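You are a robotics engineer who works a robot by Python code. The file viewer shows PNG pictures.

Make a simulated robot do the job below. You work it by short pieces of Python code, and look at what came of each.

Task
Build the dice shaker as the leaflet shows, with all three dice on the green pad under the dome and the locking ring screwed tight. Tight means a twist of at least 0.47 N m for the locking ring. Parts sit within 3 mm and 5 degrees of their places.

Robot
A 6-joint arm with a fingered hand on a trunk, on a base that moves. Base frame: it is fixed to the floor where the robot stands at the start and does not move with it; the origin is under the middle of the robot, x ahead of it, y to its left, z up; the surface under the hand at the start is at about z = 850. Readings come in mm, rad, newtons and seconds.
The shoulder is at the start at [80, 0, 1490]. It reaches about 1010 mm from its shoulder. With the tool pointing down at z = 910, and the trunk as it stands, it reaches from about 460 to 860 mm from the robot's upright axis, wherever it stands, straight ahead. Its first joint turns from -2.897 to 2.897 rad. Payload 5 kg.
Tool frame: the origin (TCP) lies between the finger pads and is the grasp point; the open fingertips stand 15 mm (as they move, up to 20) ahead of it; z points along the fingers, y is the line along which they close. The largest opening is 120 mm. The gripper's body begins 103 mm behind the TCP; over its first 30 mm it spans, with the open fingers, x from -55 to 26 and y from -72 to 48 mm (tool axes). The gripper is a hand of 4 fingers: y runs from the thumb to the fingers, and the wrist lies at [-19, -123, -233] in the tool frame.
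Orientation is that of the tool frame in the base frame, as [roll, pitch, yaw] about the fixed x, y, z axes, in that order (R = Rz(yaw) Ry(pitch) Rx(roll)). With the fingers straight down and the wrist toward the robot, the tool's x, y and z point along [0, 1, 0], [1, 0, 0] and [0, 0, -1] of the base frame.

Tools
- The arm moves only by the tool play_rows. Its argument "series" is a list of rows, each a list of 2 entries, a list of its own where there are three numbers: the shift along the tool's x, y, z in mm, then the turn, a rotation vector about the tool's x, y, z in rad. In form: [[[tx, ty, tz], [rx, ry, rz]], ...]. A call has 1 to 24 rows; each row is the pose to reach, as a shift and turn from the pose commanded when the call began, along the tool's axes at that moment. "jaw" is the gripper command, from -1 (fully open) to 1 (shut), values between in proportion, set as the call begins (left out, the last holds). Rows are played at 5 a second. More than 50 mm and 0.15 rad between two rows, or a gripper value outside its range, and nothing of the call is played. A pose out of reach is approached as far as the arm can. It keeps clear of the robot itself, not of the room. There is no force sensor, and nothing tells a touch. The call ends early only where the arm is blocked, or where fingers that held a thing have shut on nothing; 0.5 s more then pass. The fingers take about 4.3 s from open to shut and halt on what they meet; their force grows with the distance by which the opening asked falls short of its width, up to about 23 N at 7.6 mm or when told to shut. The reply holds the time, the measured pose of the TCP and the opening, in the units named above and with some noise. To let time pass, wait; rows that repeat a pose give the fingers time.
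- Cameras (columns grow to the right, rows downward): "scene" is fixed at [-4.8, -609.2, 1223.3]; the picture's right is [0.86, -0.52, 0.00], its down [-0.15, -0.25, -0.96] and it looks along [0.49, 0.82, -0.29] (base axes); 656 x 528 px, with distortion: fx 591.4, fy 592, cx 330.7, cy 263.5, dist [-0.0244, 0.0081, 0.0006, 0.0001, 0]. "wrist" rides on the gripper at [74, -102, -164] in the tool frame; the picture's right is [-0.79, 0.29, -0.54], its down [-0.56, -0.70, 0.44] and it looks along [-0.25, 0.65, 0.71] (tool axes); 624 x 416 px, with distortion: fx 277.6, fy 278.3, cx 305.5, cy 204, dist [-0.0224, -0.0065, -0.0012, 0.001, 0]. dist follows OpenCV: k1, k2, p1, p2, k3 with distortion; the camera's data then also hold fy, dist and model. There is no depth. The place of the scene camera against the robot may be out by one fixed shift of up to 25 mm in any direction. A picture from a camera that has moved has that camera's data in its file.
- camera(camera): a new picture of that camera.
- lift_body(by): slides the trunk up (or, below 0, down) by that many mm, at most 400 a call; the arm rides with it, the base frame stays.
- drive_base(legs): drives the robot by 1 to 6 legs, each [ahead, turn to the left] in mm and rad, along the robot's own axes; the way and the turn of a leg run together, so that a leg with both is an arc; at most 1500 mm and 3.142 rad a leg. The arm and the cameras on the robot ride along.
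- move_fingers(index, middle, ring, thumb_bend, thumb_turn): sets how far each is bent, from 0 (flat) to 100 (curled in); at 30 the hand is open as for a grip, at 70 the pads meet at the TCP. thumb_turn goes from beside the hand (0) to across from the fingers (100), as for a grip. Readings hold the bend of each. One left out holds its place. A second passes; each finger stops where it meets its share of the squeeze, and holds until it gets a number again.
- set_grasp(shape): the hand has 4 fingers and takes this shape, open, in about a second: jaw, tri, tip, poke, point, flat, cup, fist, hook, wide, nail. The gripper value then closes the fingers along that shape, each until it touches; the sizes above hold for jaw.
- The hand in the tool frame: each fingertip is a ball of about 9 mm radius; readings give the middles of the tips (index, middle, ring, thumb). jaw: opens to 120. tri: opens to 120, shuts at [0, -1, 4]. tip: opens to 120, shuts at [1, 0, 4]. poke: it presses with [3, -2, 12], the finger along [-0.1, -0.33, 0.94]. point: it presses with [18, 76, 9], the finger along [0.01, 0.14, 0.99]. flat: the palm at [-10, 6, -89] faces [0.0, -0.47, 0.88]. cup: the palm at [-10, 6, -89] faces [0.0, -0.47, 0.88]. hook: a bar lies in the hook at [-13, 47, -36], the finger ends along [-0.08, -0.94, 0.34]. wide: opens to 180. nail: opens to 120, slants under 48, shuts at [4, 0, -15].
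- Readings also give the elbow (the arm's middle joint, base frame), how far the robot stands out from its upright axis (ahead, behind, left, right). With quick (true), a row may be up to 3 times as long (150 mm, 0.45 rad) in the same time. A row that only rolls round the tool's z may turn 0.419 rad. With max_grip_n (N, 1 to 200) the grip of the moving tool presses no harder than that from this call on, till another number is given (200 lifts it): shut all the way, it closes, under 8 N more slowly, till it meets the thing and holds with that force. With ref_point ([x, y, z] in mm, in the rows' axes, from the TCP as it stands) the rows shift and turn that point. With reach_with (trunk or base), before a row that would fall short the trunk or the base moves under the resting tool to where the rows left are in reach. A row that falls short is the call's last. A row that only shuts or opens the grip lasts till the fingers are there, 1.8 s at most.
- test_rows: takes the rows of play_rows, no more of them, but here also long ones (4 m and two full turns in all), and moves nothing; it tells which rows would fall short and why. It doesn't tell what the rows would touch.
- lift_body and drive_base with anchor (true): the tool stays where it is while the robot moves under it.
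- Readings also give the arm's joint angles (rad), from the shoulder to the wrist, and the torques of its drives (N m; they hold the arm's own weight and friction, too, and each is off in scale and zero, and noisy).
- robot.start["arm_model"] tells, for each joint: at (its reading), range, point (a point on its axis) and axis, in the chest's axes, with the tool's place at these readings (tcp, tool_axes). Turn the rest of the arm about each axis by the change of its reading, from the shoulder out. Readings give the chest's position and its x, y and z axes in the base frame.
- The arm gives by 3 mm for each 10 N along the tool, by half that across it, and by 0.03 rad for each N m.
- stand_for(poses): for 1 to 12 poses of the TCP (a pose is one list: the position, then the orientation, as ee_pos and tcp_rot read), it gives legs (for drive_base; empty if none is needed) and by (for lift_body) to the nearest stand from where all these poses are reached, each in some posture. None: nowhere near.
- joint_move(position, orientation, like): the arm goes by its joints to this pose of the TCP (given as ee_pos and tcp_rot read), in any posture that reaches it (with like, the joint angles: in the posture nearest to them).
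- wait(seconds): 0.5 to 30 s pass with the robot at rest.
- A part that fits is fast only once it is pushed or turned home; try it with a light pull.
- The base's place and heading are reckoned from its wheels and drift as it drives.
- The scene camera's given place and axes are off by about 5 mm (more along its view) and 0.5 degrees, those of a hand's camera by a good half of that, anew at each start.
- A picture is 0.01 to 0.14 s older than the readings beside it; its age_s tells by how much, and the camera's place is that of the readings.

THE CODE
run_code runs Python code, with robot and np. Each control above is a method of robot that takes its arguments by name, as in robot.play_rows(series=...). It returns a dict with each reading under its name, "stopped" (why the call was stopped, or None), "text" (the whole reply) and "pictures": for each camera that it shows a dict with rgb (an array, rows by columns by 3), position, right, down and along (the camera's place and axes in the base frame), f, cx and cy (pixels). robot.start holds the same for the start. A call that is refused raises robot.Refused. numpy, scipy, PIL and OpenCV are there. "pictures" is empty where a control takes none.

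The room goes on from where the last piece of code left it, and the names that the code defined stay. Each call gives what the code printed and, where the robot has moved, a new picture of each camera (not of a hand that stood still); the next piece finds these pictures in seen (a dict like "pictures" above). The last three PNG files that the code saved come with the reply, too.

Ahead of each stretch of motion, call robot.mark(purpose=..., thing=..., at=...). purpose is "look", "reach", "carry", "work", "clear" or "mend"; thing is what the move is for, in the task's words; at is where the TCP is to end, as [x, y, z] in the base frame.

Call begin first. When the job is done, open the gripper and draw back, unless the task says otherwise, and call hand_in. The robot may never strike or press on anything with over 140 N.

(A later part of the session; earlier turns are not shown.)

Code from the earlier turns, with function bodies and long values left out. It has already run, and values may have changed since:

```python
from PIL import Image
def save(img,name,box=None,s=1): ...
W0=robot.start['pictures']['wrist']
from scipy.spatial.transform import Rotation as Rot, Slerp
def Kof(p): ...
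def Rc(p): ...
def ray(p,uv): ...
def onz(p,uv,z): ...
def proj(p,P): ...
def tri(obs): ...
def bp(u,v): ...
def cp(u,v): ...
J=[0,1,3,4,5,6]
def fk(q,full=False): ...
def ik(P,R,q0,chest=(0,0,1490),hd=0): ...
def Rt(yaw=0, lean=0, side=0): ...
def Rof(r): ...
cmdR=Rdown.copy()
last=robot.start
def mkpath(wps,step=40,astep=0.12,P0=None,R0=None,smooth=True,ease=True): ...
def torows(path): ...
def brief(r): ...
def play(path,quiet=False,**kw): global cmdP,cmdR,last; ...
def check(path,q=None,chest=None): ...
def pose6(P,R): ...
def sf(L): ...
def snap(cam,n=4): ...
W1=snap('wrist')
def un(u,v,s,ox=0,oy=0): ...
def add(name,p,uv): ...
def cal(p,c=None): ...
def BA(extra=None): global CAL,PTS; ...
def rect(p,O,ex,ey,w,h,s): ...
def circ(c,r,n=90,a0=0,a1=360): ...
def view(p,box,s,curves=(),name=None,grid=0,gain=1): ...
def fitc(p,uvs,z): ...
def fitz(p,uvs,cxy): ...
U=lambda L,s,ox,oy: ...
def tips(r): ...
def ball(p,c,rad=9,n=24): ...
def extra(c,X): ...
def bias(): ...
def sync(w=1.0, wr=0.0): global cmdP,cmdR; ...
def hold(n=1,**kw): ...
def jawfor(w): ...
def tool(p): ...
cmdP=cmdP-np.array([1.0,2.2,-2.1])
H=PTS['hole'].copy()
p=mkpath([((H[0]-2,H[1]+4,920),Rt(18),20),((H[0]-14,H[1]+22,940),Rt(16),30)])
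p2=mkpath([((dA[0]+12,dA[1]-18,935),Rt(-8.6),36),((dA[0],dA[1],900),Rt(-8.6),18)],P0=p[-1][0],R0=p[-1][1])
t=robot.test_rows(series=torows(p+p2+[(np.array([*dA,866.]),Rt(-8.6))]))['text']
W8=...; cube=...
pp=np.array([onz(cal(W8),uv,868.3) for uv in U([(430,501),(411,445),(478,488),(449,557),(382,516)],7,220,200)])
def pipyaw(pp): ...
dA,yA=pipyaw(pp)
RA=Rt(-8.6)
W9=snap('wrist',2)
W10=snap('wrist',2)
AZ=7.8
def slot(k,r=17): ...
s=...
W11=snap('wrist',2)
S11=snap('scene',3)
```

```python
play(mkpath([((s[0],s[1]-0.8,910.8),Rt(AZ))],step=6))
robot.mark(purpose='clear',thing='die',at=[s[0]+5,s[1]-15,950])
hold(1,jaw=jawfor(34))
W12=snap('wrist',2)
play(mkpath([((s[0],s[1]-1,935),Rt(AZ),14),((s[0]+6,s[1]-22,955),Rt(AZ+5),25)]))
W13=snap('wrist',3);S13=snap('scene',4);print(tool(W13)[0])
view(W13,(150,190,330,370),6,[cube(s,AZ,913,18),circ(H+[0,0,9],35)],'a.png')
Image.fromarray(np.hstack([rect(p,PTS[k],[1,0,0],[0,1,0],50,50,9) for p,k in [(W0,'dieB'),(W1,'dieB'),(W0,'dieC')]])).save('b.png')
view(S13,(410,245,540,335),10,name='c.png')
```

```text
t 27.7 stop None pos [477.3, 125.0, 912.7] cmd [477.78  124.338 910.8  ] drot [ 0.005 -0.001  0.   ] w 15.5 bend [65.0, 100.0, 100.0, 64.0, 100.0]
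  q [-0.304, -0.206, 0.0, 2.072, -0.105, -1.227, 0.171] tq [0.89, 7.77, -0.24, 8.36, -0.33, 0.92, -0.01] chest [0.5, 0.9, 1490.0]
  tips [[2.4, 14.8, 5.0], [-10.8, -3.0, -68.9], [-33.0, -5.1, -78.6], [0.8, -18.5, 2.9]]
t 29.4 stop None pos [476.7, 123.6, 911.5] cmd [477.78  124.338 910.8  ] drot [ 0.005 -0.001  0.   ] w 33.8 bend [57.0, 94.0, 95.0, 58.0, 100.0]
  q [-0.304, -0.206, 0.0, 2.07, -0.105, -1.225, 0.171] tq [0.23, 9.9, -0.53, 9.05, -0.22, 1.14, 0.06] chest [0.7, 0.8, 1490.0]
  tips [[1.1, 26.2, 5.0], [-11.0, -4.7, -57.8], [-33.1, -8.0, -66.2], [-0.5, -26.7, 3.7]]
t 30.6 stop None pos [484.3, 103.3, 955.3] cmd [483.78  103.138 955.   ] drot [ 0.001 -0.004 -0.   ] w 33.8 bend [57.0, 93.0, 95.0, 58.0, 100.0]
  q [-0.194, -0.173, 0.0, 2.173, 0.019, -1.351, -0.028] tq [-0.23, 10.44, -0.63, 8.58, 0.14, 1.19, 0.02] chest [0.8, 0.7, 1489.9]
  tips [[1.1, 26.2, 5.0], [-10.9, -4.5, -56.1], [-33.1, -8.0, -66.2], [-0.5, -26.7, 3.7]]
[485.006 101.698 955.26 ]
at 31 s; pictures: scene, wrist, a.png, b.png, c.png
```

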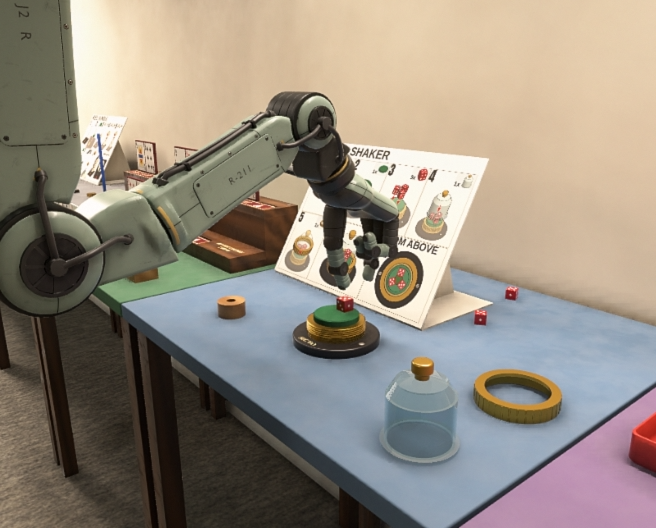

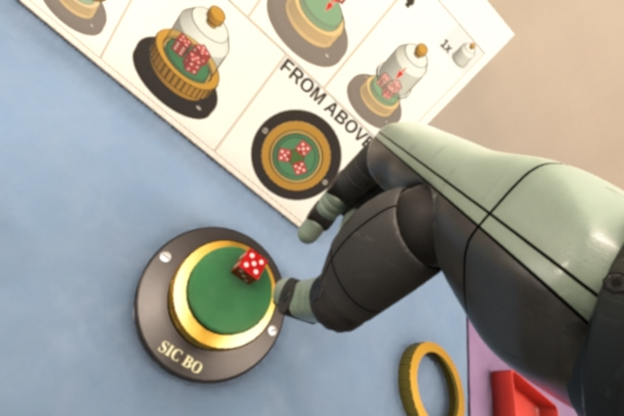

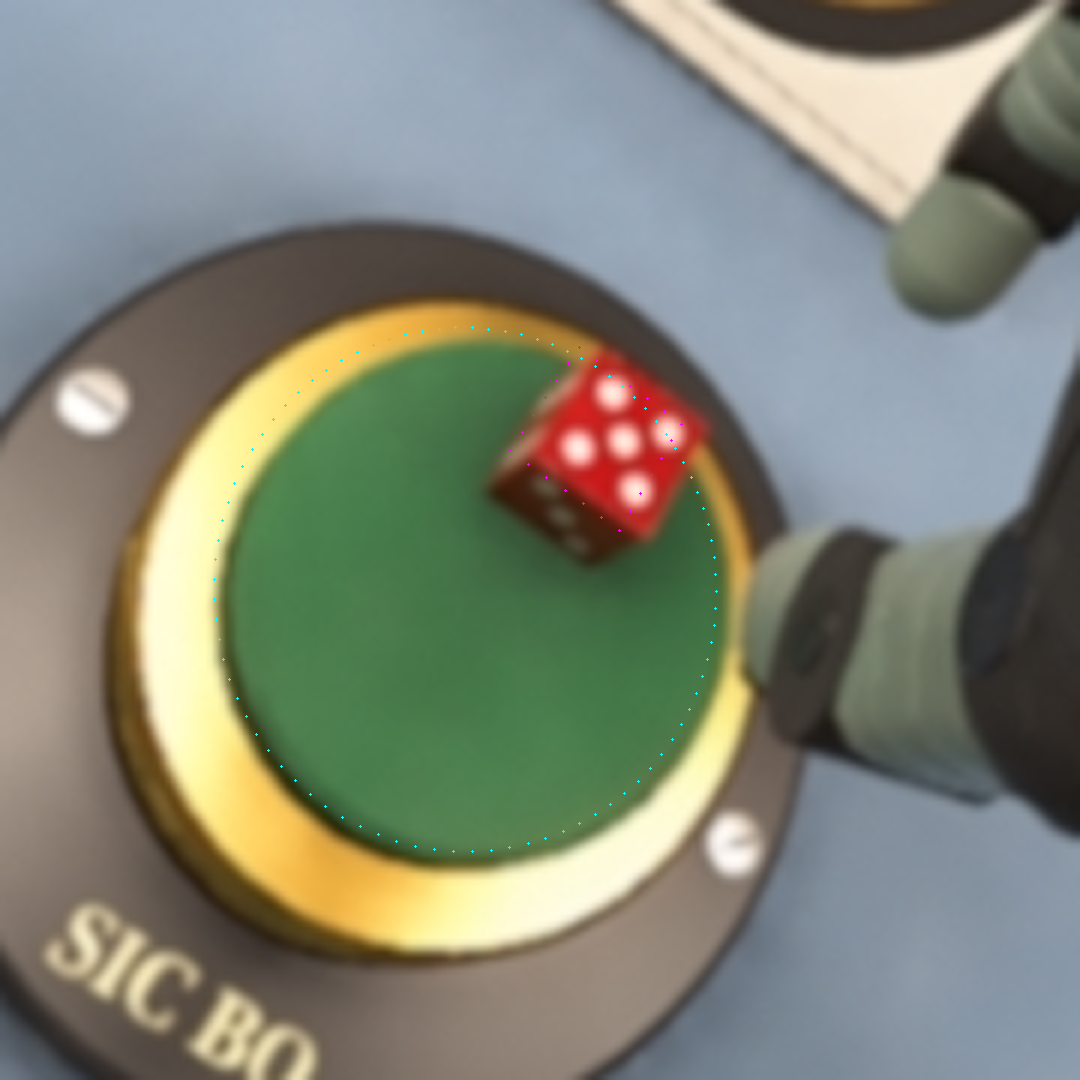

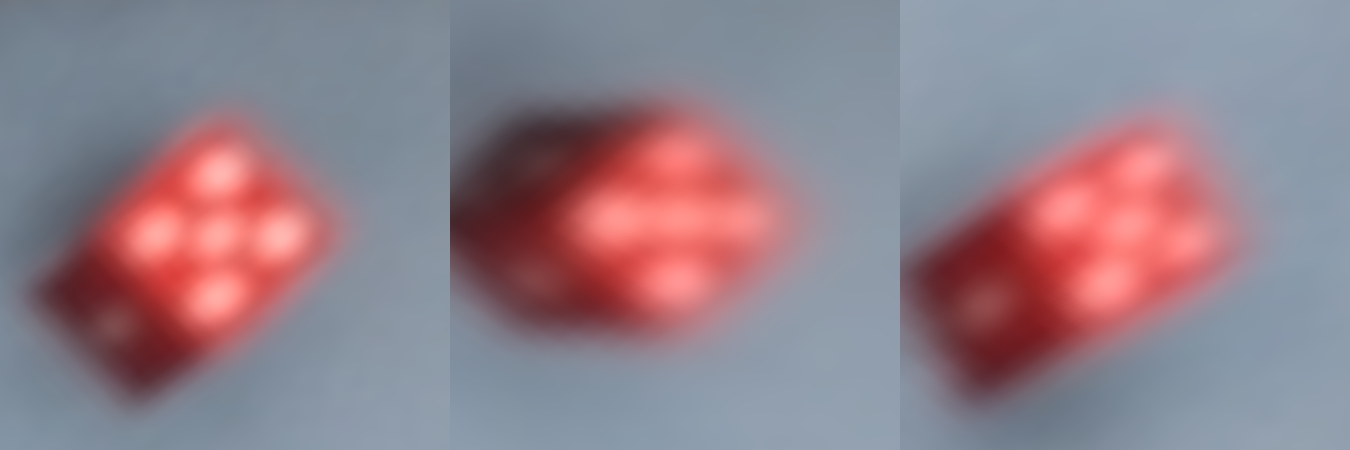

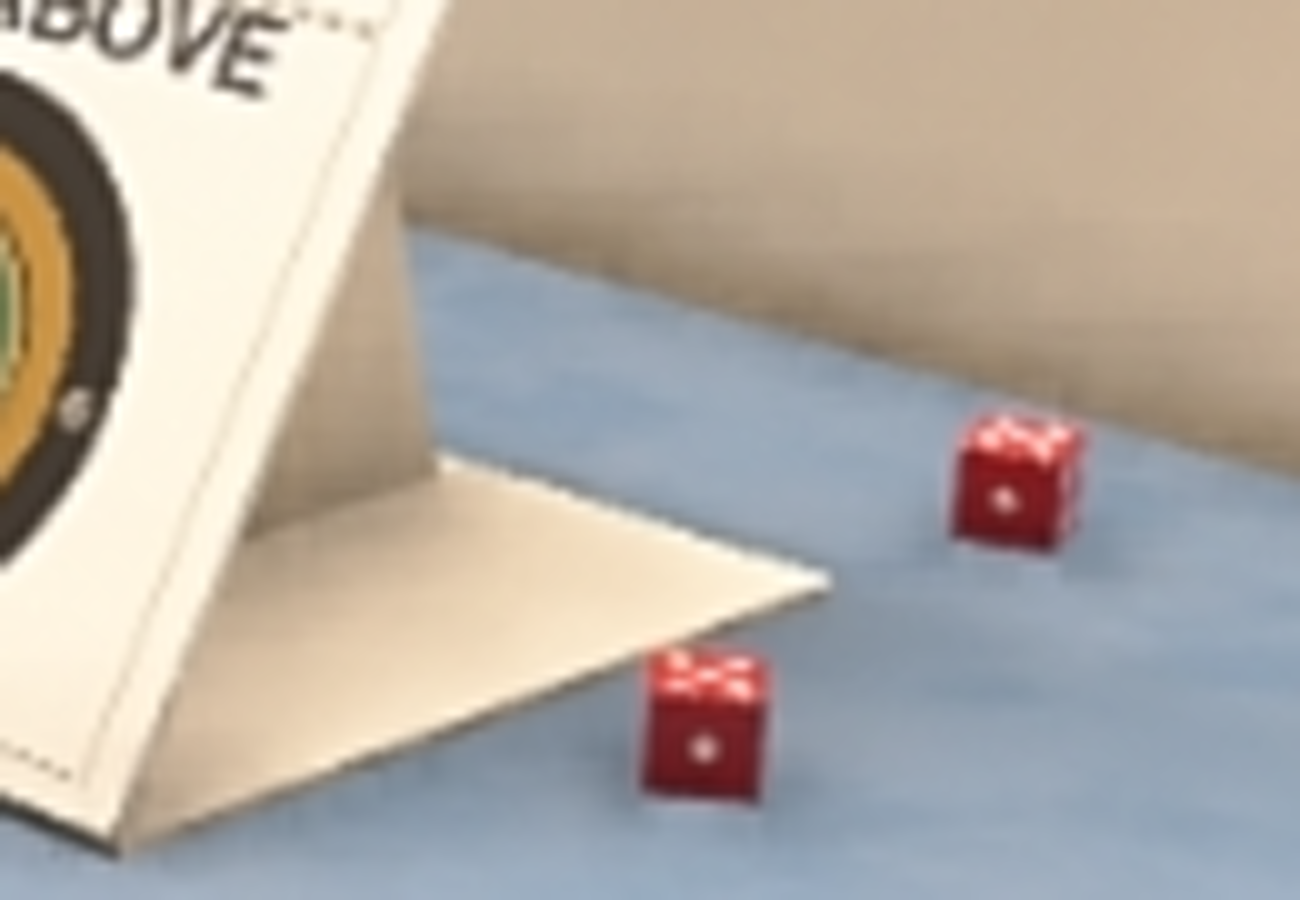

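```python
def seg(a,b,ra,rb,n=4): return [(*(np.array(a)*(1-t)+np.array(b)*t),ra*(1-t)+rb*t) for t in np.linspace(0,1,n)]
HAND=seg((0,-27,3),(0,-39,-20),10,13)+seg((0,-39,-20),(2,-53,-55),13,16)+seg((2,-53,-55),(5,-50,-105),16,22)
HAND+=seg((1,26,5),(3,35,-12),9,12)+seg((3,35,-12),(8,42,-35),12,13)+seg((8,42,-35),(15,22,-80),13,14)
for x in (-11,-33): HAND+=seg((x,30,-85),(x,40,-40),13,13)+seg((x,40,-40),(x,0,-38),12,12)
for x in (12,-15,-43): HAND+=seg((x,28,-95),(x*.7-5,-50,-140),18,24,5)
HAND+=seg((-19,-65,-155),(-19,-123,-233),44,52)
HAND=np.array(HAND+[(74,-102,-164,28)])
BL,BR,TR=PTS['BL'],PTS['BR'],PTS['TR']
lx=(BL-BR);lw=np.linalg.norm(lx);lx/=lw;ly=TR-BR;ly-=lx*(ly@lx);lh=np.linalg.norm(ly);ly/=lh
wa,wb=onz(cal(W0),(277,172),850),onz(cal(W0),(88,57),850);wn=np.cross(wb-wa,[0,0,1.]);wn/=np.linalg.norm(wn);print(wa,wb,wn,onz(cal(S13),un(440,470,10,410,245),852))
def dleaf(X):
    d=X-BR;return np.linalg.norm(d-np.outer(np.clip(d@lx,0,lw),lx)-np.outer(np.clip(d@ly,0,lh),ly),axis=1)
DOME=np.array([394.,-157.5])
def ddome(X): return np.hypot(np.maximum(np.linalg.norm(X[:,:2]-DOME,axis=1)-42,0),np.maximum(X[:,2]-947,0))
def clear(P,R,q,chest,hd=0):
    q,e=ik(P,R,q,chest,hd);T,pts=fk(q,True);pts=pts@Rot.from_euler('z',hd).as_matrix().T+chest
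    X=P+HAND[:,:3]@R.T;r=HAND[:,3]
    A=np.array(seg(pts[4],pts[5],60,50,8)+seg(pts[3],pts[4],72,60,3))
    return q,dict(e=round(e,1),hand=round((dleaf(X)-r)[:-1].min()),cam=round((dleaf(X)-r)[-1]),arm=round((dleaf(A[:,:3])-A[:,3]).min()),wall=round((-(X-wa)@wn-r).min()),dome=round(min((ddome(A[:,:3])-A[:,3]).min(),(ddome(X)-r).min())),elbow=pts[3].round(0).tolist())
qn=np.array(last['joint angles'])
for nm,P,yaws in [('B',np.array([699.5,52.9,867]),(45,135)),('C',np.array([834.7,106.7,867]),(30,120))]:
    for yaw in yaws:
        for lean,side in [(0,0),(0,10),(0,20),(0,30),(10,20),(0,-20)]:
            for cz in ((1490,1300) if nm=='B' else (1350,1250)):
                q,d=clear(P,Rt(yaw,lean,side),np.array([0,.8,0,1.2,.5,-1.2,-.5]),np.array([0,0,cz]));print(nm,yaw,lean,side,cz,q[J].round(2),d)
```

```text
1138.0]}
B 45 0 0 1300 [ 0.09  0.52  1.57  0.48 -1.63 -0.73] {'e': np.float64(0.0), 'hand': 19, 'cam': 88, 'arm': 117, 'wall': 139, 'dome': 31, 'elbow': [313.0, -20.0, 965.0]}
B 45 0 10 1490 [ 0.13  0.55  0.93  0.64 -1.24 -1.  ] {'e': np.float64(0.0), 'hand': 37, 'cam': 89, 'arm': 130, 'wall': 129, 'dome': 123, 'elbow': [323.0, -32.0, 1163.0]}
B 45 0 10 1300 [ 0.13  0.58  1.43  0.6  -1.68 -0.69] {'e': np.float64(0.0), 'hand': 37, 'cam': 89, 'arm': 130, 'wall': 129, 'dome': 19, 'elbow': [334.0, -34.0, 982.0]}
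B 45 0 20 1490 [ 0.17  0.7   0.61  0.75 -1.25 -1.06] {'e': np.float64(0.0), 'hand': 55, 'cam': 94, 'arm': 148, 'wall': 121, 'dome': 145, 'elbow': [368.0, -49.0, 1204.0]}
B 45 0 20 1300 [ 0.17  0.65  1.26  0.71 -1.71 -0.66] {'e': np.float64(0.0), 'hand': 55, 'cam': 94, 'arm': 144, 'wall': 121, 'dome': 14, 'elbow': [354.0, -47.0, 1000.0]}
B 45 0 30 1490 [ 0.2   0.88  0.21  0.87 -1.21 -1.17] {'e': np.float64(15.8), 'hand': 73, 'cam': 104, 'arm': 164, 'wall': 113, 'dome': 176, 'elbow': [412.0, -67.0, 1261.0]}
B 45 0 30 1300 [ 0.2   0.73  1.06  0.82 -1.73 -0.65] {'e': np.float64(0.0), 'hand': 73, 'cam': 104, 'arm': 155, 'wall': 113, 'dome': 19, 'elbow': [374.0, -60.0, 1022.0]}
B 45 10 20 1490 [ 0.22  0.65  0.63  0.93 -1.23 -1.22] {'e': np.float64(0.0), 'hand': 53, 'cam': 114, 'arm': 172, 'wall': 131, 'dome': 117, 'elbow': [350.0, -60.0, 1189.0]}
B 45 10 20 1300 [ 0.22  0.58  1.31  0.86 -1.63 -0.74] {'e': np.float64(0.0), 'hand': 53, 'cam': 114, 'arm': 166, 'wall': 131, 'dome': -7, 'elbow': [331.0, -56.0, 982.0]}
B 45 0 -20 1490 [-0.02  0.27  1.36  0.27 -0.96 -0.96] {'e': np.float64(0.0), 'hand': -14, 'cam': 90, 'arm': 110, 'wall': 150, 'dome': 122, 'elbow': [228.0, 3.0, 1109.0]}
B 45 0 -20 1300 [-0.02  0.38  1.79  0.22 -1.47 -0.83] {'e': np.float64(0.0), 'hand': -14, 'cam': 90, 'arm': 110, 'wall': 150, 'dome': 63, 'elbow': [265.0, 4.0, 936.0]}
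B 135 0 0 1490 [ 0.03  0.97  0.21  0.43 -1.56 -2.46] {'e': np.float64(51.5), 'hand': 8, 'cam': 135, 'arm': 64, 'wall': 63, 'dome': 250, 'elbow': [438.0, -9.0, 1294.0]}
B 135 0 0 1300 [ 0.03  1.12  0.39  0.47 -1.97 -2.3 ] {'e': np.float64(0.0), 'hand': 8, 'cam': 135, 'arm': 60, 'wall': 63, 'dome': 171, 'elbow': [463.0, -11.0, 1158.0]}
B 135 0 10 1490 [-0.01  0.99  0.21  0.34 -1.61 -2.35] {'e': np.float64(72.5), 'hand': 9, 'cam': 119, 'arm': 41, 'wall': 31, 'dome': 262, 'elbow': [441.0, 4.0, 1298.0]}
B 135 0 10 1300 [-0.01  1.21  0.21  0.37 -1.93 -2.25] {'e': np.float64(19.6), 'hand': 9, 'cam': 119, 'arm': 36, 'wall': 31, 'dome': 208, 'elbow': [474.0, 4.0, 1192.0]}
B 135 0 20 1490 [-0.05  0.99  0.21  0.27 -1.66 -2.24] {'e': np.float64(95.8), 'hand': 18, 'cam': 104, 'arm': 21, 'wall': 1, 'dome': 271, 'elbow': [442.0, 16.0, 1300.0]}
B 135 0 20 1300 [-0.04  1.21  0.21  0.29 -1.99 -2.16] {'e': np.float64(43.2), 'hand': 18, 'cam': 104, 'arm': 13, 'wall': 1, 'dome': 215, 'elbow': [474.0, 18.0, 1192.0]}
B 135 0 30 1490 [-0.07  0.99  0.21  0.2  -1.72 -2.15] {'e': np.float64(121.1), 'hand': 31, 'cam': 95, 'arm': 4, 'wall': -27, 'dome': 278, 'elbow': [441.0, 27.0, 1301.0]}
B 135 0 30 1300 [-0.07  1.23  0.15  0.22 -2.01 -2.08] {'e': np.float64(68.2), 'hand': 31, 'cam': 95, 'arm': -7, 'wall': -27, 'dome': 226, 'elbow': [475.0, 30.0, 1199.0]}
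B 135 10 20 1490 [-0.01  0.99  0.21  0.35 -1.74 -2.29] {'e': np.float64(121.0), 'hand': 28, 'cam': 135, 'arm': 42, 'wall': -21, 'dome': 263, 'elbow': [441.0, 4.0, 1299.0]}
B 135 10 20 1300 [-0.01  1.23  0.13  0.38 -2.01 -2.21] {'e': np.float64(67.6), 'hand': 28, 'cam': 135, 'arm': 36, 'wall': -21, 'dome': 213, 'elbow': [477.0, 4.0, 1201.0]}
B 135 0 -20 1490 [ 0.11  0.94  0.21  0.63 -1.49 -2.75] {'e': np.float64(19.8), 'hand': 6, 'cam': 167, 'arm': 118, 'wall': 126, 'dome': 217, 'elbow': [428.0, -40.0, 1280.0]}
B 135 0 -20 1300 [ 0.11  0.86  0.88  0.72 -2.01 -2.36] {'e': np.float64(11.8), 'hand': 6, 'cam': 167, 'arm': 111, 'wall': 126, 'dome': 69, 'elbow': [412.0, -38.0, 1065.0]}
C 30 0 0 1350 [-0.04  0.79  0.92  0.31 -1.14 -0.53] {'e': np.float64(0.0), 'hand': 14, 'cam': -11, 'arm': 17, 'wall': 2, 'dome': 122, 'elbow': [396.0, 14.0, 1091.0]}
C 30 0 0 1250 [-0.04  0.84  1.12  0.29 -1.38 -0.45] {'e': np.float64(0.0), 'hand': 14, 'cam': -11, 'arm': 17, 'wall': 2, 'dome': 72, 'elbow': [409.0, 14.0, 1008.0]}
C 30 0 10 1350 [ 0.01  0.87  0.73  0.49 -1.14 -0.57] {'e': np.float64(0.0), 'hand': 51, 'cam': -6, 'arm': 49, 'wall': -2, 'dome': 134, 'elbow': [417.0, -3.0, 1119.0]}
C 30 0 10 1250 [ 0.01  0.9   0.98  0.45 -1.38 -0.45] {'e': np.float64(0.0), 'hand': 51, 'cam': -6, 'arm': 47, 'wall': -2, 'dome': 68, 'elbow': [423.0, -3.0, 1027.0]}
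C 30 0 20 1350 [ 0.06  1.04  0.35  0.69 -1.07 -0.71] {'e': np.float64(0.0), 'hand': 87, 'cam': 13, 'arm': 77, 'wall': -7, 'dome': 174, 'elbow': [450.0, -21.0, 1178.0]}
C 30 0 20 1250 [ 0.06  0.97  0.8   0.61 -1.37 -0.47] {'e': np.float64(0.0), 'hand': 87, 'cam': 13, 'arm': 73, 'wall': -7, 'dome': 74, 'elbow': [437.0, -20.0, 1052.0]}
C 30 0 30 1350 [ 0.09  1.09  0.21  0.84 -1.08 -0.76] {'e': np.float64(18.8), 'hand': 119, 'cam': 42, 'arm': 100, 'wall': -12, 'dome': 176, 'elbow': [457.0, -35.0, 1195.0]}
C 30 0 30 1250 [ 0.1   1.09  0.49  0.77 -1.32 -0.54] {'e': np.float64(0.0), 'hand': 119, 'cam': 42, 'arm': 97, 'wall': -12, 'dome': 103, 'elbow': [456.0, -37.0, 1095.0]}
C 30 10 20 1350 [ 0.09  0.85  0.66  0.81 -1.08 -0.75] {'e': np.float64(0.0), 'hand': 90, 'cam': 15, 'arm': 91, 'wall': 2, 'dome': 109, 'elbow': [411.0, -28.0, 1112.0]}
C 30 10 20 1250 [ 0.09  0.85  0.97  0.72 -1.3  -0.53] {'e': np.float64(0.0), 'hand': 90, 'cam': 15, 'arm': 88, 'wall': 2, 'dome': 36, 'elbow': [409.0, -28.0, 1009.0]}
C 30 0 -20 1350 [-0.16  0.68  1.11 -0.05 -1.07 -0.48] {'e': np.float64(0.0), 'hand': -45, 'cam': -11, 'arm': -24, 'wall': 8, 'dome': 125, 'elbow': [362.0, 45.0, 1057.0]}
C 30 0 -20 1250 [-0.16  0.74  1.29 -0.04 -1.31 -0.49] {'e': np.float64(0.0), 'hand': -45, 'cam': -11, 'arm': -24, 'wall': 8, 'dome': 94, 'elbow': [380.0, 48.0, 976.0]}
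C 120 0 0 1350 [-0.01  1.18  0.21  0.55 -1.52 -2.13] {'e': np.float64(89.4), 'hand': 121, 'cam': 130, 'arm': 39, 'wall': -53, 'dome': 238, 'elbow': [471.0, 5.0, 1231.0]}
C 120 0 0 1250 [-0.01  1.3   0.21  0.56 -1.66 -2.06] {'e': np.float64(71.8), 'hand': 121, 'cam': 130, 'arm': 37, 'wall': -53, 'dome': 200, 'elbow': [483.0, 4.0, 1179.0]}
C 120 0 10 1350 [-0.03  1.19  0.21  0.49 -1.59 -2.02] {'e': np.float64(116.2), 'hand': 134, 'cam': 134, 'arm': 29, 'wall': -90, 'dome': 246, 'elbow': [472.0, 13.0, 1235.0]}
C 120 0 10 1250 [-0.03  1.31  0.21  0.5  -1.73 -1.96] {'e': np.float64(99.3), 'hand': 134, 'cam': 134, 'arm': 24, 'wall': -90, 'dome': 206, 'elbow': [483.0, 13.0, 1181.0]}
C 120 0 20 1350 [-0.05  1.2   0.21  0.44 -1.66 -1.93] {'e': np.float64(144.4), 'hand': 148, 'cam': 144, 'arm': 21, 'wall': -125, 'dome': 252, 'elbow': [473.0, 20.0, 1237.0]}
C 120 0 20 1250 [-0.05  1.31  0.21  0.46 -1.79 -1.87] {'e': np.float64(127.8), 'hand': 148, 'cam': 144, 'arm': 13, 'wall': -125, 'dome': 211, 'elbow': [483.0, 20.0, 1182.0]}
C 120 0 30 1350 [-0.07  1.2   0.21  0.4  -1.72 -1.84] {'e': np.float64(173.4), 'hand': 163, 'cam': 159, 'arm': 14, 'wall': -158, 'dome': 256, 'elbow': [472.0, 26.0, 1238.0]}
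C 120 0 30 1250 [-0.06  1.31  0.21  0.42 -1.86 -1.79] {'e': np.float64(156.8), 'hand': 163, 'cam': 159, 'arm': 3, 'wall': -158, 'dome': 213, 'elbow': [482.0, 26.0, 1182.0]}
C 120 10 20 1350 [-0.01  1.18  0.21  0.56 -1.71 -1.97] {'e': np.float64(162.6), 'hand': 152, 'cam': 176, 'arm': 41, 'wall': -139, 'dome': 239, 'elbow': [472.0, 5.0, 1233.0]}
C 120 10 20 1250 [-0.01  1.29  0.21  0.59 -1.84 -1.9 ] {'e': np.float64(144.9), 'hand': 152, 'cam': 176, 'arm': 38, 'wall': -139, 'dome': 197, 'elbow': [482.0, 4.0, 1176.0]}
C 120 0 -20 1350 [ 0.04  1.14  0.21  0.71 -1.41 -2.37] {'e': np.float64(41.9), 'hand': 99, 'cam': 134, 'arm': 67, 'wall': 21, 'dome': 213, 'elbow': [466.0, -14.0, 1217.0]}
C 120 0 -20 1250 [ 0.04  1.27  0.21  0.71 -1.54 -2.29] {'e': np.float64(21.7), 'hand': 99, 'cam': 134, 'arm': 66, 'wall': 21, 'dome': 180, 'elbow': [480.0, -15.0, 1167.0]}
at 31 s; pictures: none, as the robot has not moved
```

```python
def cpath(path,chest=None,q=None):
    q=np.array(last['joint angles']) if q is None else q
    chest=np.array(last['chest position']) if chest is None else np.array(chest)
    for P,R in path:
        q,d=clear(P,R,q,chest,last['robot x, y, heading'][2]);d['e']=float(d['e']);print(P.round(0),q[J].round(2),d)
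    return q
print(wa,wb,wn)
dB=np.array([699.3,52.5]);RB=Rt(44.5,0,10)
pB=mkpath([((535,25,962),Rt(27,0,4)),((600,-12,955),Rt(38,0,8)),((665,5,925),RB,35),((*(dB+[-2,-9]),897),RB,22)])
cpath(pB+[(np.array([*dB,867.]),RB)])
print(robot.test_rows(series=torows(pB+[(np.array([*dB,867.]),RB)]))['text'])
view(S13,(120,330,380,528),5,name='a.png',gain=1.8)
```

```text
[ 936.74  -200.708  850.   ] [884.371 239.747 850.   ] [ 0.993  0.118 -0.   ]
[495.  87. 956.] [-0.1  -0.15  2.15  0.12 -1.37 -0.16] {'e': 0.0, 'hand': 99, 'cam': 285, 'arm': 303, 'wall': 347, 'dome': 188, 'elbow': [60.0, -1.0, 1082.0]}
[516.  53. 959.] [ 0.06 -0.07  2.08  0.3  -1.44 -0.38] {'e': 0.0, 'hand': 86, 'cam': 276, 'arm': 291, 'wall': 327, 'dome': 160, 'elbow': [91.0, 0.0, 1081.0]}
[540.  22. 961.] [ 0.19  0.03  1.98  0.43 -1.51 -0.56] {'e': 0.0, 'hand': 78, 'cam': 264, 'arm': 283, 'wall': 305, 'dome': 141, 'elbow': [130.0, -8.0, 1084.0]}
[574.   3. 958.] [ 0.25  0.15  1.81  0.53 -1.56 -0.69] {'e': 0.0, 'hand': 65, 'cam': 242, 'arm': 265, 'wall': 269, 'dome': 125, 'elbow': [178.0, -23.0, 1094.0]}
[608. -10. 951.] [ 0.27  0.27  1.62  0.59 -1.58 -0.8 ] {'e': 0.0, 'hand': 59, 'cam': 222, 'arm': 250, 'wall': 233, 'dome': 112, 'elbow': [222.0, -38.0, 1108.0]}
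[638.  -2. 937.] [ 0.25  0.36  1.44  0.61 -1.53 -0.86] {'e': 0.0, 'hand': 45, 'cam': 191, 'arm': 222, 'wall': 199, 'dome': 111, 'elbow': [255.0, -43.0, 1123.0]}
[667.   7. 924.] [ 0.22  0.45  1.26  0.62 -1.47 -0.93] {'e': 0.0, 'hand': 46, 'cam': 163, 'arm': 197, 'wall': 168, 'dome': 116, 'elbow': [287.0, -46.0, 1140.0]}
[679.  22. 913.] [ 0.19  0.48  1.19  0.62 -1.42 -0.93] {'e': 0.0, 'hand': 36, 'cam': 141, 'arm': 177, 'wall': 154, 'dome': 119, 'elbow': [297.0, -42.0, 1146.0]}
[691.  36. 902.] [ 0.16  0.51  1.11  0.62 -1.36 -0.94] {'e': 0.0, 'hand': 32, 'cam': 119, 'arm': 156, 'wall': 140, 'dome': 123, 'elbow': [309.0, -37.0, 1153.0]}
[697.  44. 897.] [ 0.15  0.52  1.06  0.62 -1.33 -0.94] {'e': 0.0, 'hand': 33, 'cam': 109, 'arm': 146, 'wall': 133, 'dome': 126, 'elbow': [315.0, -34.0, 1157.0]}
[699.  52. 867.] [ 0.13  0.54  0.94  0.63 -1.24 -0.99] {'e': 0.0, 'hand': 37, 'cam': 89, 'arm': 130, 'wall': 130, 'dome': 122, 'elbow': [321.0, -31.0, 1161.0]}
every row is in reach
fingertips at the last pose, as now bent (base frame): [[717.0, 72.0, 863.0], [711.0, 35.0, 921.0], [725.0, 16.0, 927.0], [680.0, 34.0, 865.0]]
at 31 s; pictures: scene, wrist, a.png
```

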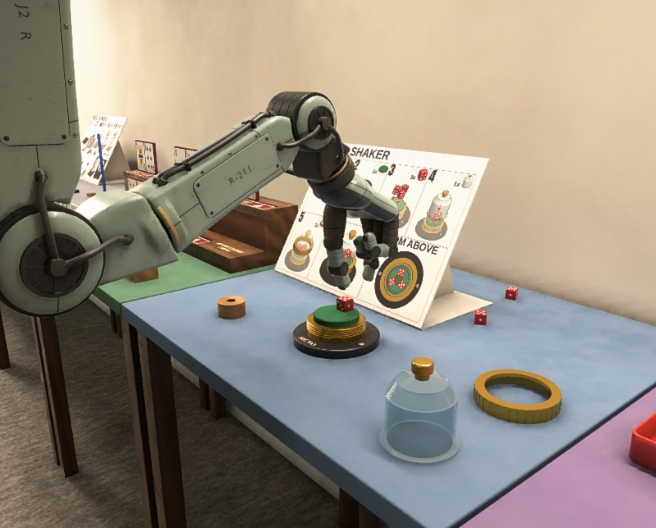

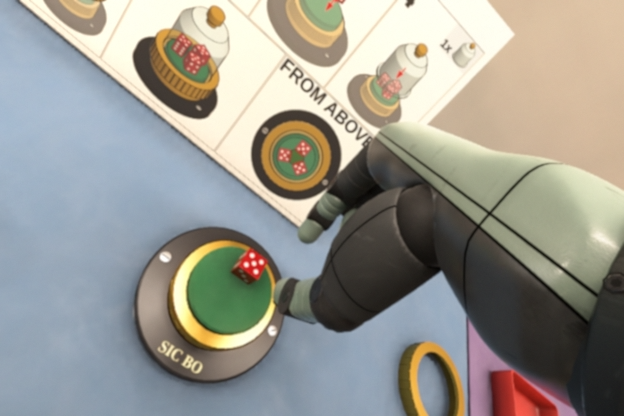

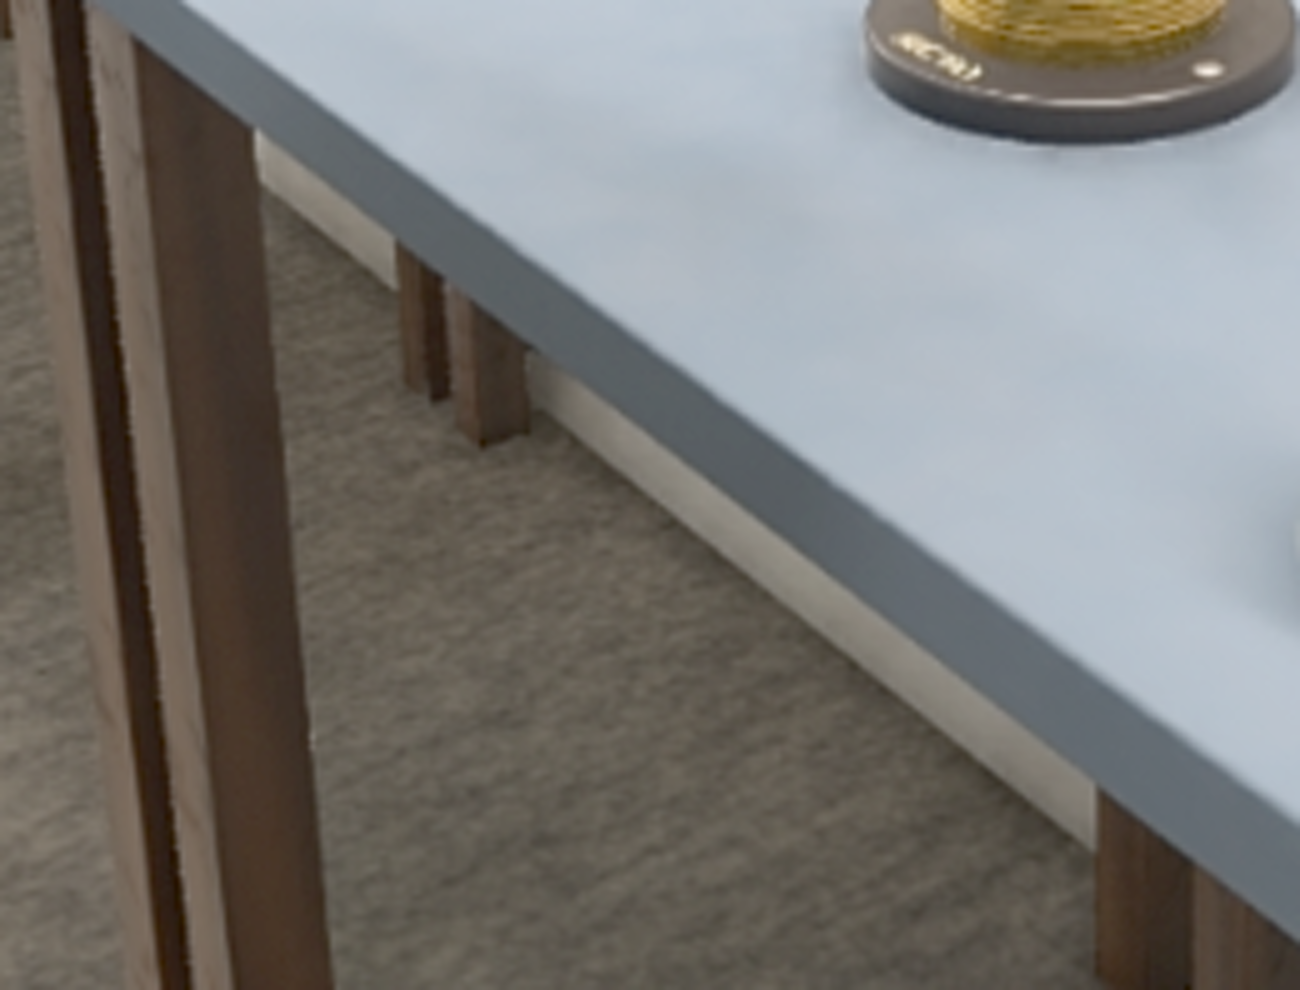

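```python
for uv in U([(265,185),(545,412),(800,612),(1090,850),(530,432),(482,447)],5,120,330):
    X=onz(cal(S13),uv,0);print(X,(X-wa)@wn)
robot.mark(purpose='reach',thing='die',at=[*dB,867])
play(pB,jaw=jawfor(38))
W14=snap('wrist',3);S14=snap('scene',4);print(tool(W14)[0])
view(W14,(220,190,370,340),7,[cube(dB,44.5,868.3,18)],'a.png')
view(S14,(400,90,620,340),5,[cube(dB,44.5,868.3,18),ball(S14,W14['position'],28)]+[np.concatenate([ball(S14,cmdP+cmdR@h[:3],h[3],16) for h in HAND[:-1]])],'b.png')
```

```text
[ 677.624 1892.085    0.   ] -10.21784592528503
[ 744.348 1380.89     0.   ] -4.315420048441233
[ 793.823 1033.547    0.   ] 3.8045382925782136
[832.634 712.556   0.   ] 4.446948596759962
[ 722.939 1359.185    0.   ] -28.137244579054233
[ 682.986 1358.399    0.   ] -67.90347466462372
t 33.0 stop None pos [696.6, 43.5, 898.3] cmd [697.3  43.5 897. ] drot [-0.001  0.001  0.005] w 41.2 bend [57.0, 93.0, 95.0, 57.0, 100.0]
  q [0.147, 0.527, 0.0, 1.059, 0.618, -1.333, -0.941] tq [-0.09, 30.88, -0.4, 8.17, 1.38, 0.52, 0.15] chest [0.7, 0.7, 1490.0]
  tips [[1.8, 28.6, 4.6], [-10.9, -4.5, -56.1], [-33.1, -8.0, -66.2], [0.3, -28.2, 3.0]]
[696.723  43.036 897.201]
at 33 s; pictures: scene, wrist, a.png, b.png
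```

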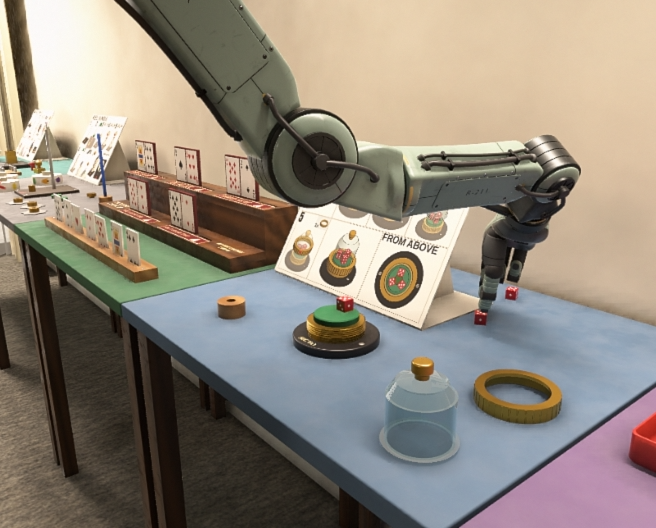

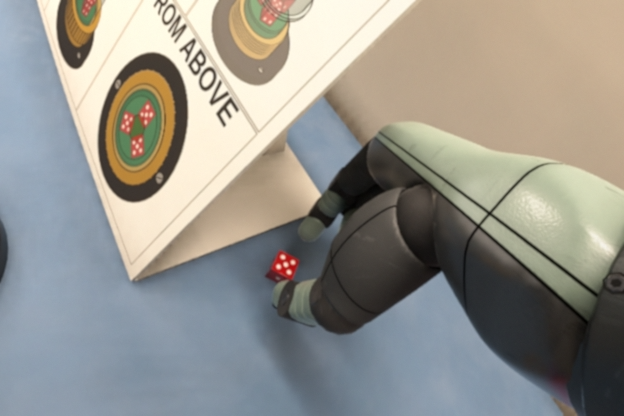

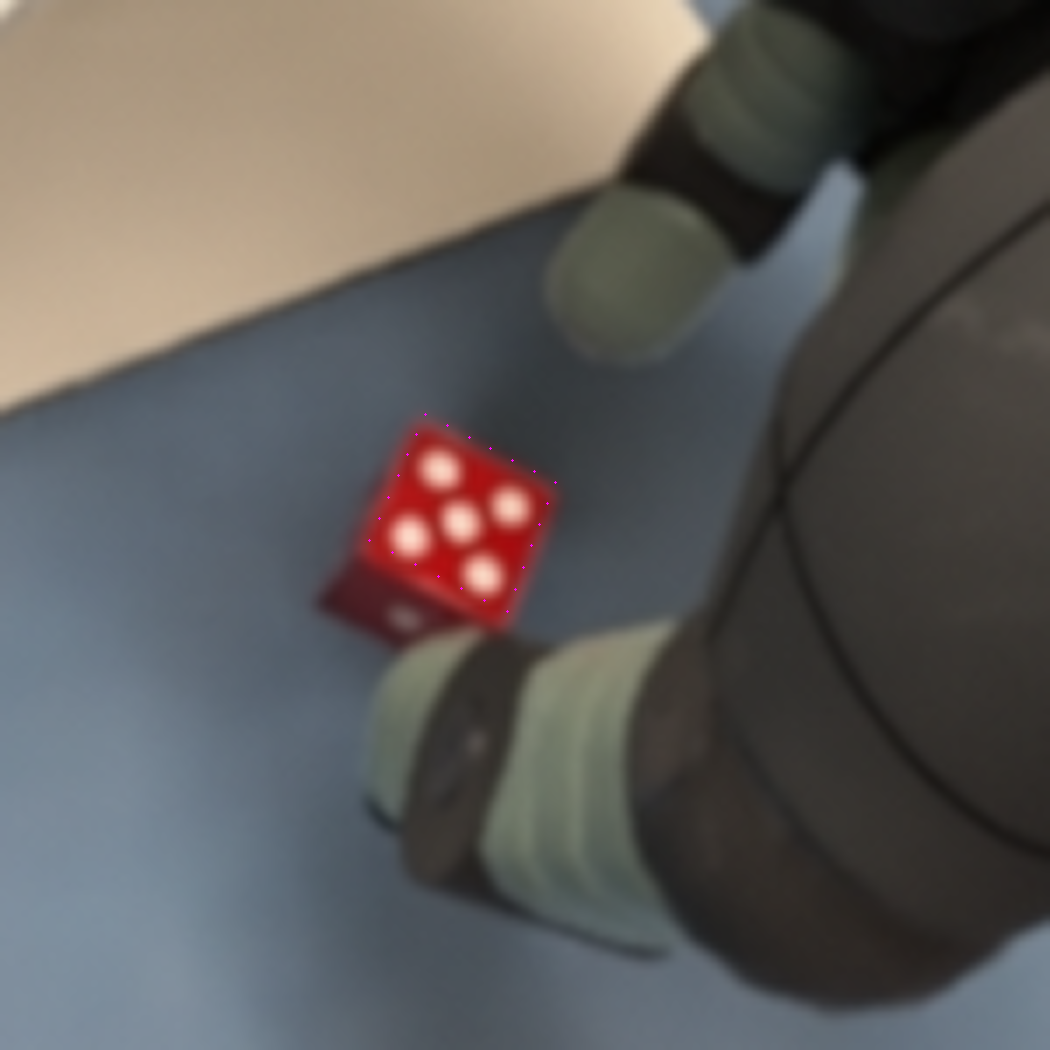

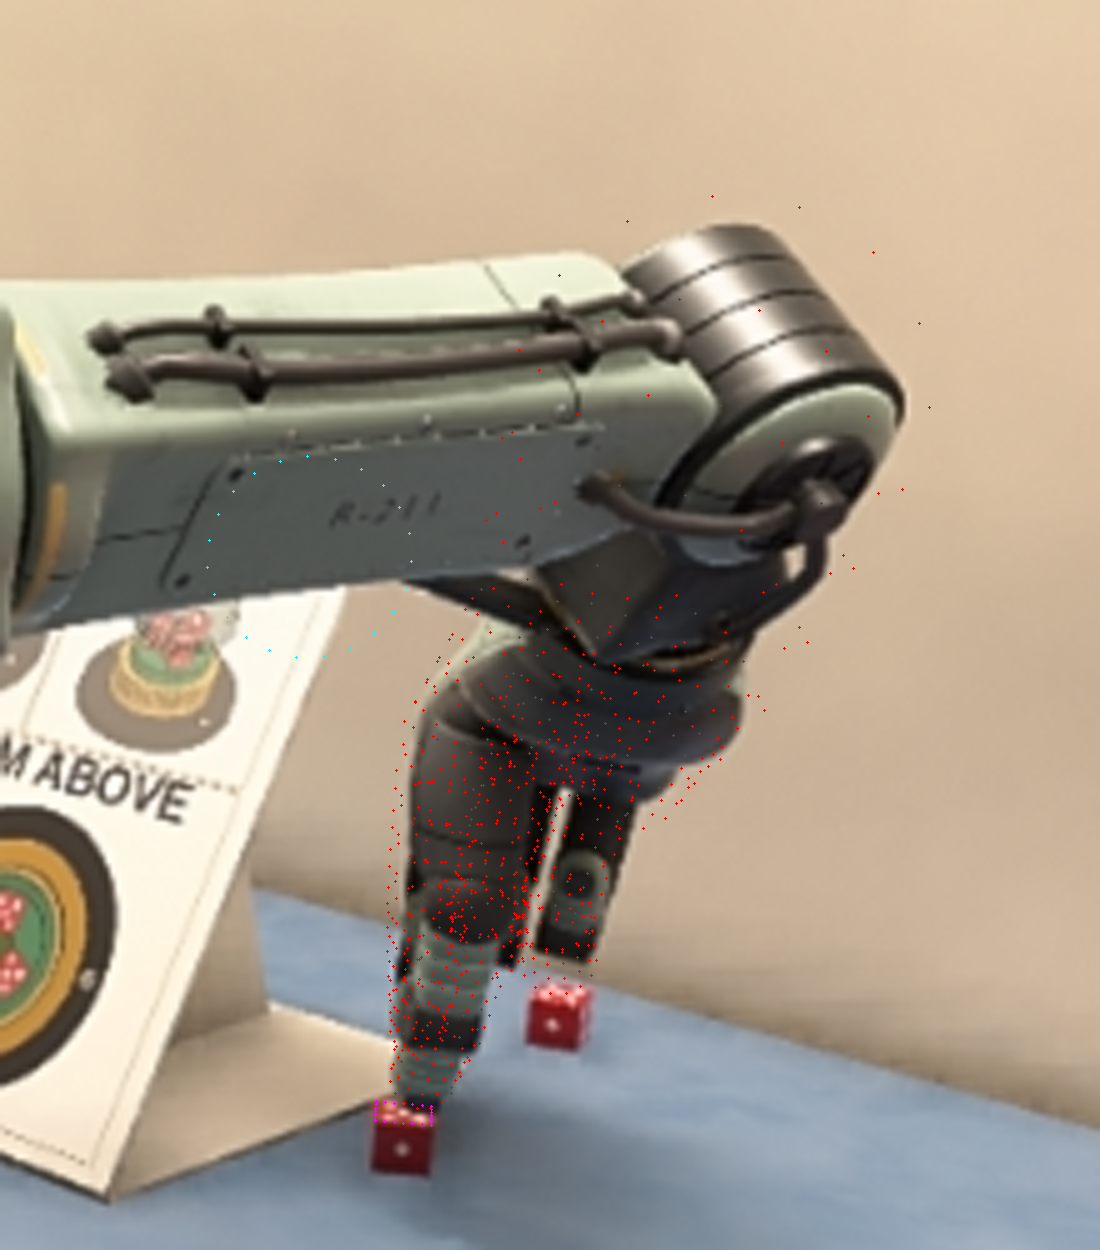

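```python
pp=np.array([onz(cal(W14),uv,868.3) for uv in U([(460,522),(439,469),(511,507),(482,575),(409,536)],7,220,190)])
dB,yB=pipyaw(pp);print(dB,yB)
RB=Rt(yB,0,10)
g=np.array([dB[0],dB[1],862.3])-RB@np.array([1,-0.5,4])
play(mkpath([(g+[0,-1,16],RB),(g,RB)],step=12),quiet=True)
hold(1,jaw=1,max_grip_n=8)
W15=snap('wrist',2);print(tool(W15)[0])
view(W15,(230,190,380,340),7,[cube(dB,yB,868.3,18)],'a.png')
```

```text
[698.21   51.414 868.3  ] 43.607530604495714
t 36.5 stop None pos [700.1, 49.7, 866.4] cmd [699.73   50.543 866.066] drot [-0.001  0.001  0.004] w 17.5 bend [63.0, 97.0, 98.0, 66.0, 100.0]
  q [0.134, 0.541, 0.0, 0.944, 0.63, -1.234, -0.979] tq [-0.29, 30.85, -0.58, 8.18, 1.2, 0.35, 0.04] chest [0.8, 0.8, 1490.0]
  tips [[1.4, 17.9, 4.5], [-11.4, -4.3, -63.1], [-33.2, -7.5, -71.6], [1.0, -15.3, 2.5]]
[700.42   49.994 866.429]
at 37 s; pictures: scene, wrist, a.png
```

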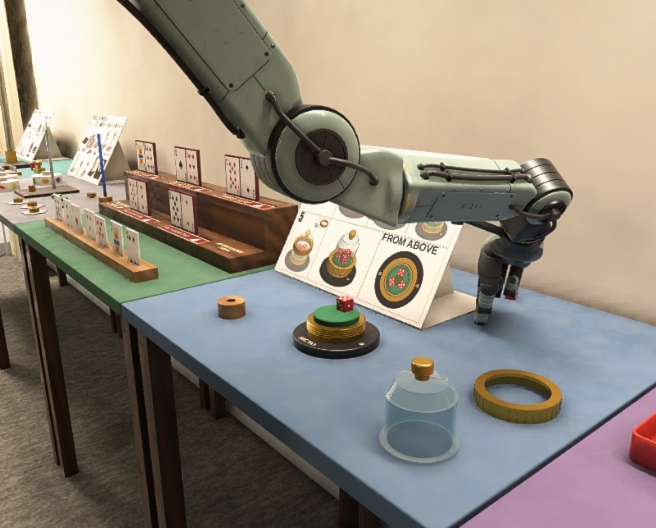

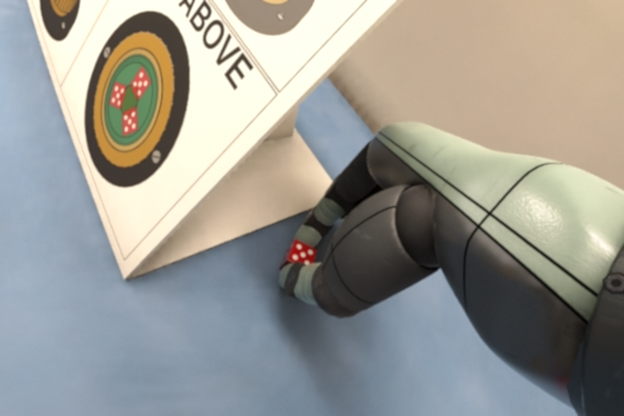

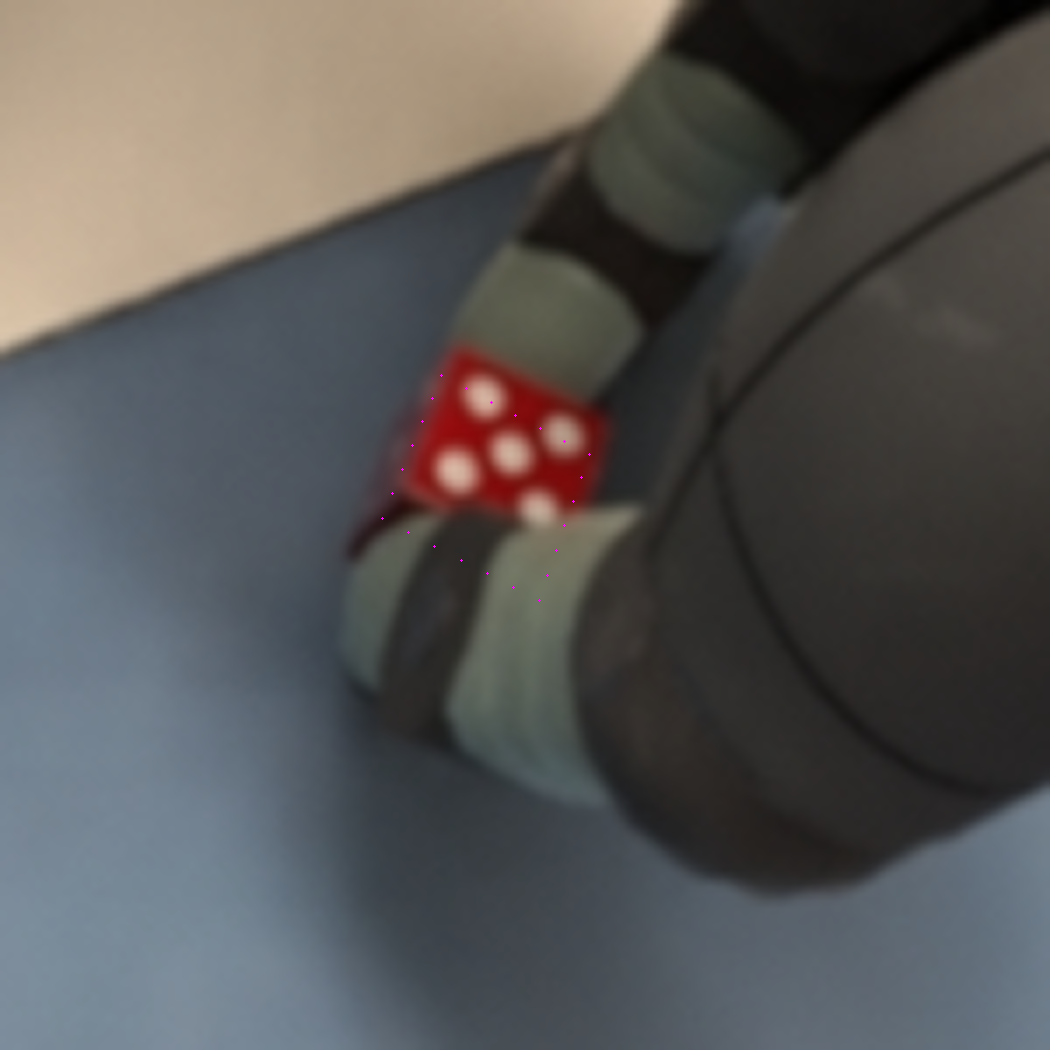

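```python
pp=np.array([onz(cal(W15),uv,868.3) for uv in U([(511,453),(483,396),(563,435),(539,511),(457,471)],7,230,190)])
c,yy=pipyaw(pp);print(c,yy)
Pt,Rtt=tool(W15);offB=Rtt.T@(c-Pt);print(offB)
R1=Rt(37.8-(yy-yB),0,10);s=slot(1);g1=np.array([*s,913.2])-R1@offB;print(g1)
p=mkpath([(cmdP+[-3,-6,22],RB,14),((665,5,925),RB,28),((600,-5,952),RB,40),((520,55,957),R1,42),(g1+[10,-12,38],R1,40),(g1+[0,0,24],R1,14)])
cpath(p[::2])
robot.mark(purpose='carry',thing='die',at=g1.tolist())
play(p)
W16=snap('wrist',2);S16=snap('scene',3);print(tool(W16)[0])
view(W16,(200,190,380,350),6,[cube(s,37.8,937.2,18),circ(H+[0,0,9],35)],'a.png')
view(S16,(290,255,390,345),12,[cube(s,37.8,937.2,18),cube(slot(0),7.8,913.2,18)],'b.png')
```

```text
[702.245  53.887 868.3  ] -44.25433517765427
[ 1.84   4.008 -1.592]
[454.102 133.902 911.313]
[699.  49. 873.] [ 0.14  0.53  0.98  0.63 -1.25 -0.97] {'e': 0.0, 'hand': 37, 'cam': 93, 'arm': 135, 'wall': 131, 'dome': 121, 'elbow': [318.0, -32.0, 1158.0]}
[686.  31. 901.] [ 0.18  0.49  1.14  0.62 -1.36 -0.93] {'e': 0.0, 'hand': 34, 'cam': 125, 'arm': 163, 'wall': 146, 'dome': 118, 'elbow': [302.0, -38.0, 1148.0]}
[648.   2. 932.] [ 0.24  0.4   1.37  0.62 -1.52 -0.89] {'e': 0.0, 'hand': 43, 'cam': 181, 'arm': 212, 'wall': 187, 'dome': 112, 'elbow': [269.0, -45.0, 1130.0]}
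[596.  -2. 952.] [ 0.27  0.31  1.57  0.65 -1.67 -0.92] {'e': 0.0, 'hand': 55, 'cam': 231, 'arm': 246, 'wall': 237, 'dome': 111, 'elbow': [234.0, -42.0, 1114.0]}
[583.   8. 953.] [ 0.26  0.35  1.51  0.68 -1.78 -1.09] {'e': 0.0, 'hand': 54, 'cam': 238, 'arm': 233, 'wall': 245, 'dome': 114, 'elbow': [250.0, -43.0, 1120.0]}
[570.  18. 954.] [ 0.23  0.39  1.45  0.69 -1.89 -1.26] {'e': 0.0, 'hand': 46, 'cam': 240, 'arm': 215, 'wall': 255, 'dome': 119, 'elbow': [265.0, -41.0, 1128.0]}
[557.  27. 955.] [ 0.18  0.42  1.4   0.68 -2.   -1.42] {'e': 0.0, 'hand': 52, 'cam': 237, 'arm': 191, 'wall': 259, 'dome': 126, 'elbow': [279.0, -36.0, 1134.0]}
[544.  37. 956.] [ 0.13  0.45  1.31  0.64 -2.01 -1.6 ] {'e': 27.1, 'hand': 69, 'cam': 229, 'arm': 154, 'wall': 242, 'dome': 130, 'elbow': [290.0, -26.0, 1140.0]}
[531.  47. 956.] [ 0.06  0.5   1.17  0.58 -2.01 -1.8 ] {'e': 54.9, 'hand': 79, 'cam': 216, 'arm': 109, 'wall': 228, 'dome': 141, 'elbow': [309.0, -13.0, 1151.0]}
[512.  64. 956.] [-0.01  0.56  1.01  0.51 -2.01 -1.96] {'e': 75.8, 'hand': 95, 'cam': 202, 'arm': 59, 'wall': 227, 'dome': 160, 'elbow': [329.0, 4.0, 1165.0]}
[464. 122. 949.] [-0.13  0.3   1.45  0.59 -2.01 -1.76] {'e': 70.6, 'hand': 119, 'cam': 209, 'arm': 107, 'wall': 268, 'dome': 155, 'elbow': [235.0, 22.0, 1112.0]}
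[454. 134. 935.] [-0.16  0.27  1.46  0.6  -2.01 -1.74] {'e': 58.9, 'hand': 118, 'cam': 207, 'arm': 111, 'wall': 277, 'dome': 157, 'elbow': [226.0, 24.0, 1109.0]}
t 39.8 stop None pos [556.0, 29.4, 955.2] cmd [454.102 133.902 935.313] drot [ 0.004 -0.    -0.617] w 15.7 bend [63.0, 100.0, 100.0, 66.0, 100.0]
  q [0.173, 0.431, 0.0, 1.386, 0.682, -2.011, -1.454] tq [0.85, 27.12, -0.25, 7.12, 1.27, -0.18, 0.08] chest [0.7, 0.5, 1490.0]
  tips [[0.5, 17.9, 5.2], [-11.0, -2.8, -70.7], [-32.8, -5.0, -78.3], [1.0, -15.3, 2.5]]
[554.664  30.476 953.552]
at 40 s; pictures: scene, wrist, a.png, b.png
```

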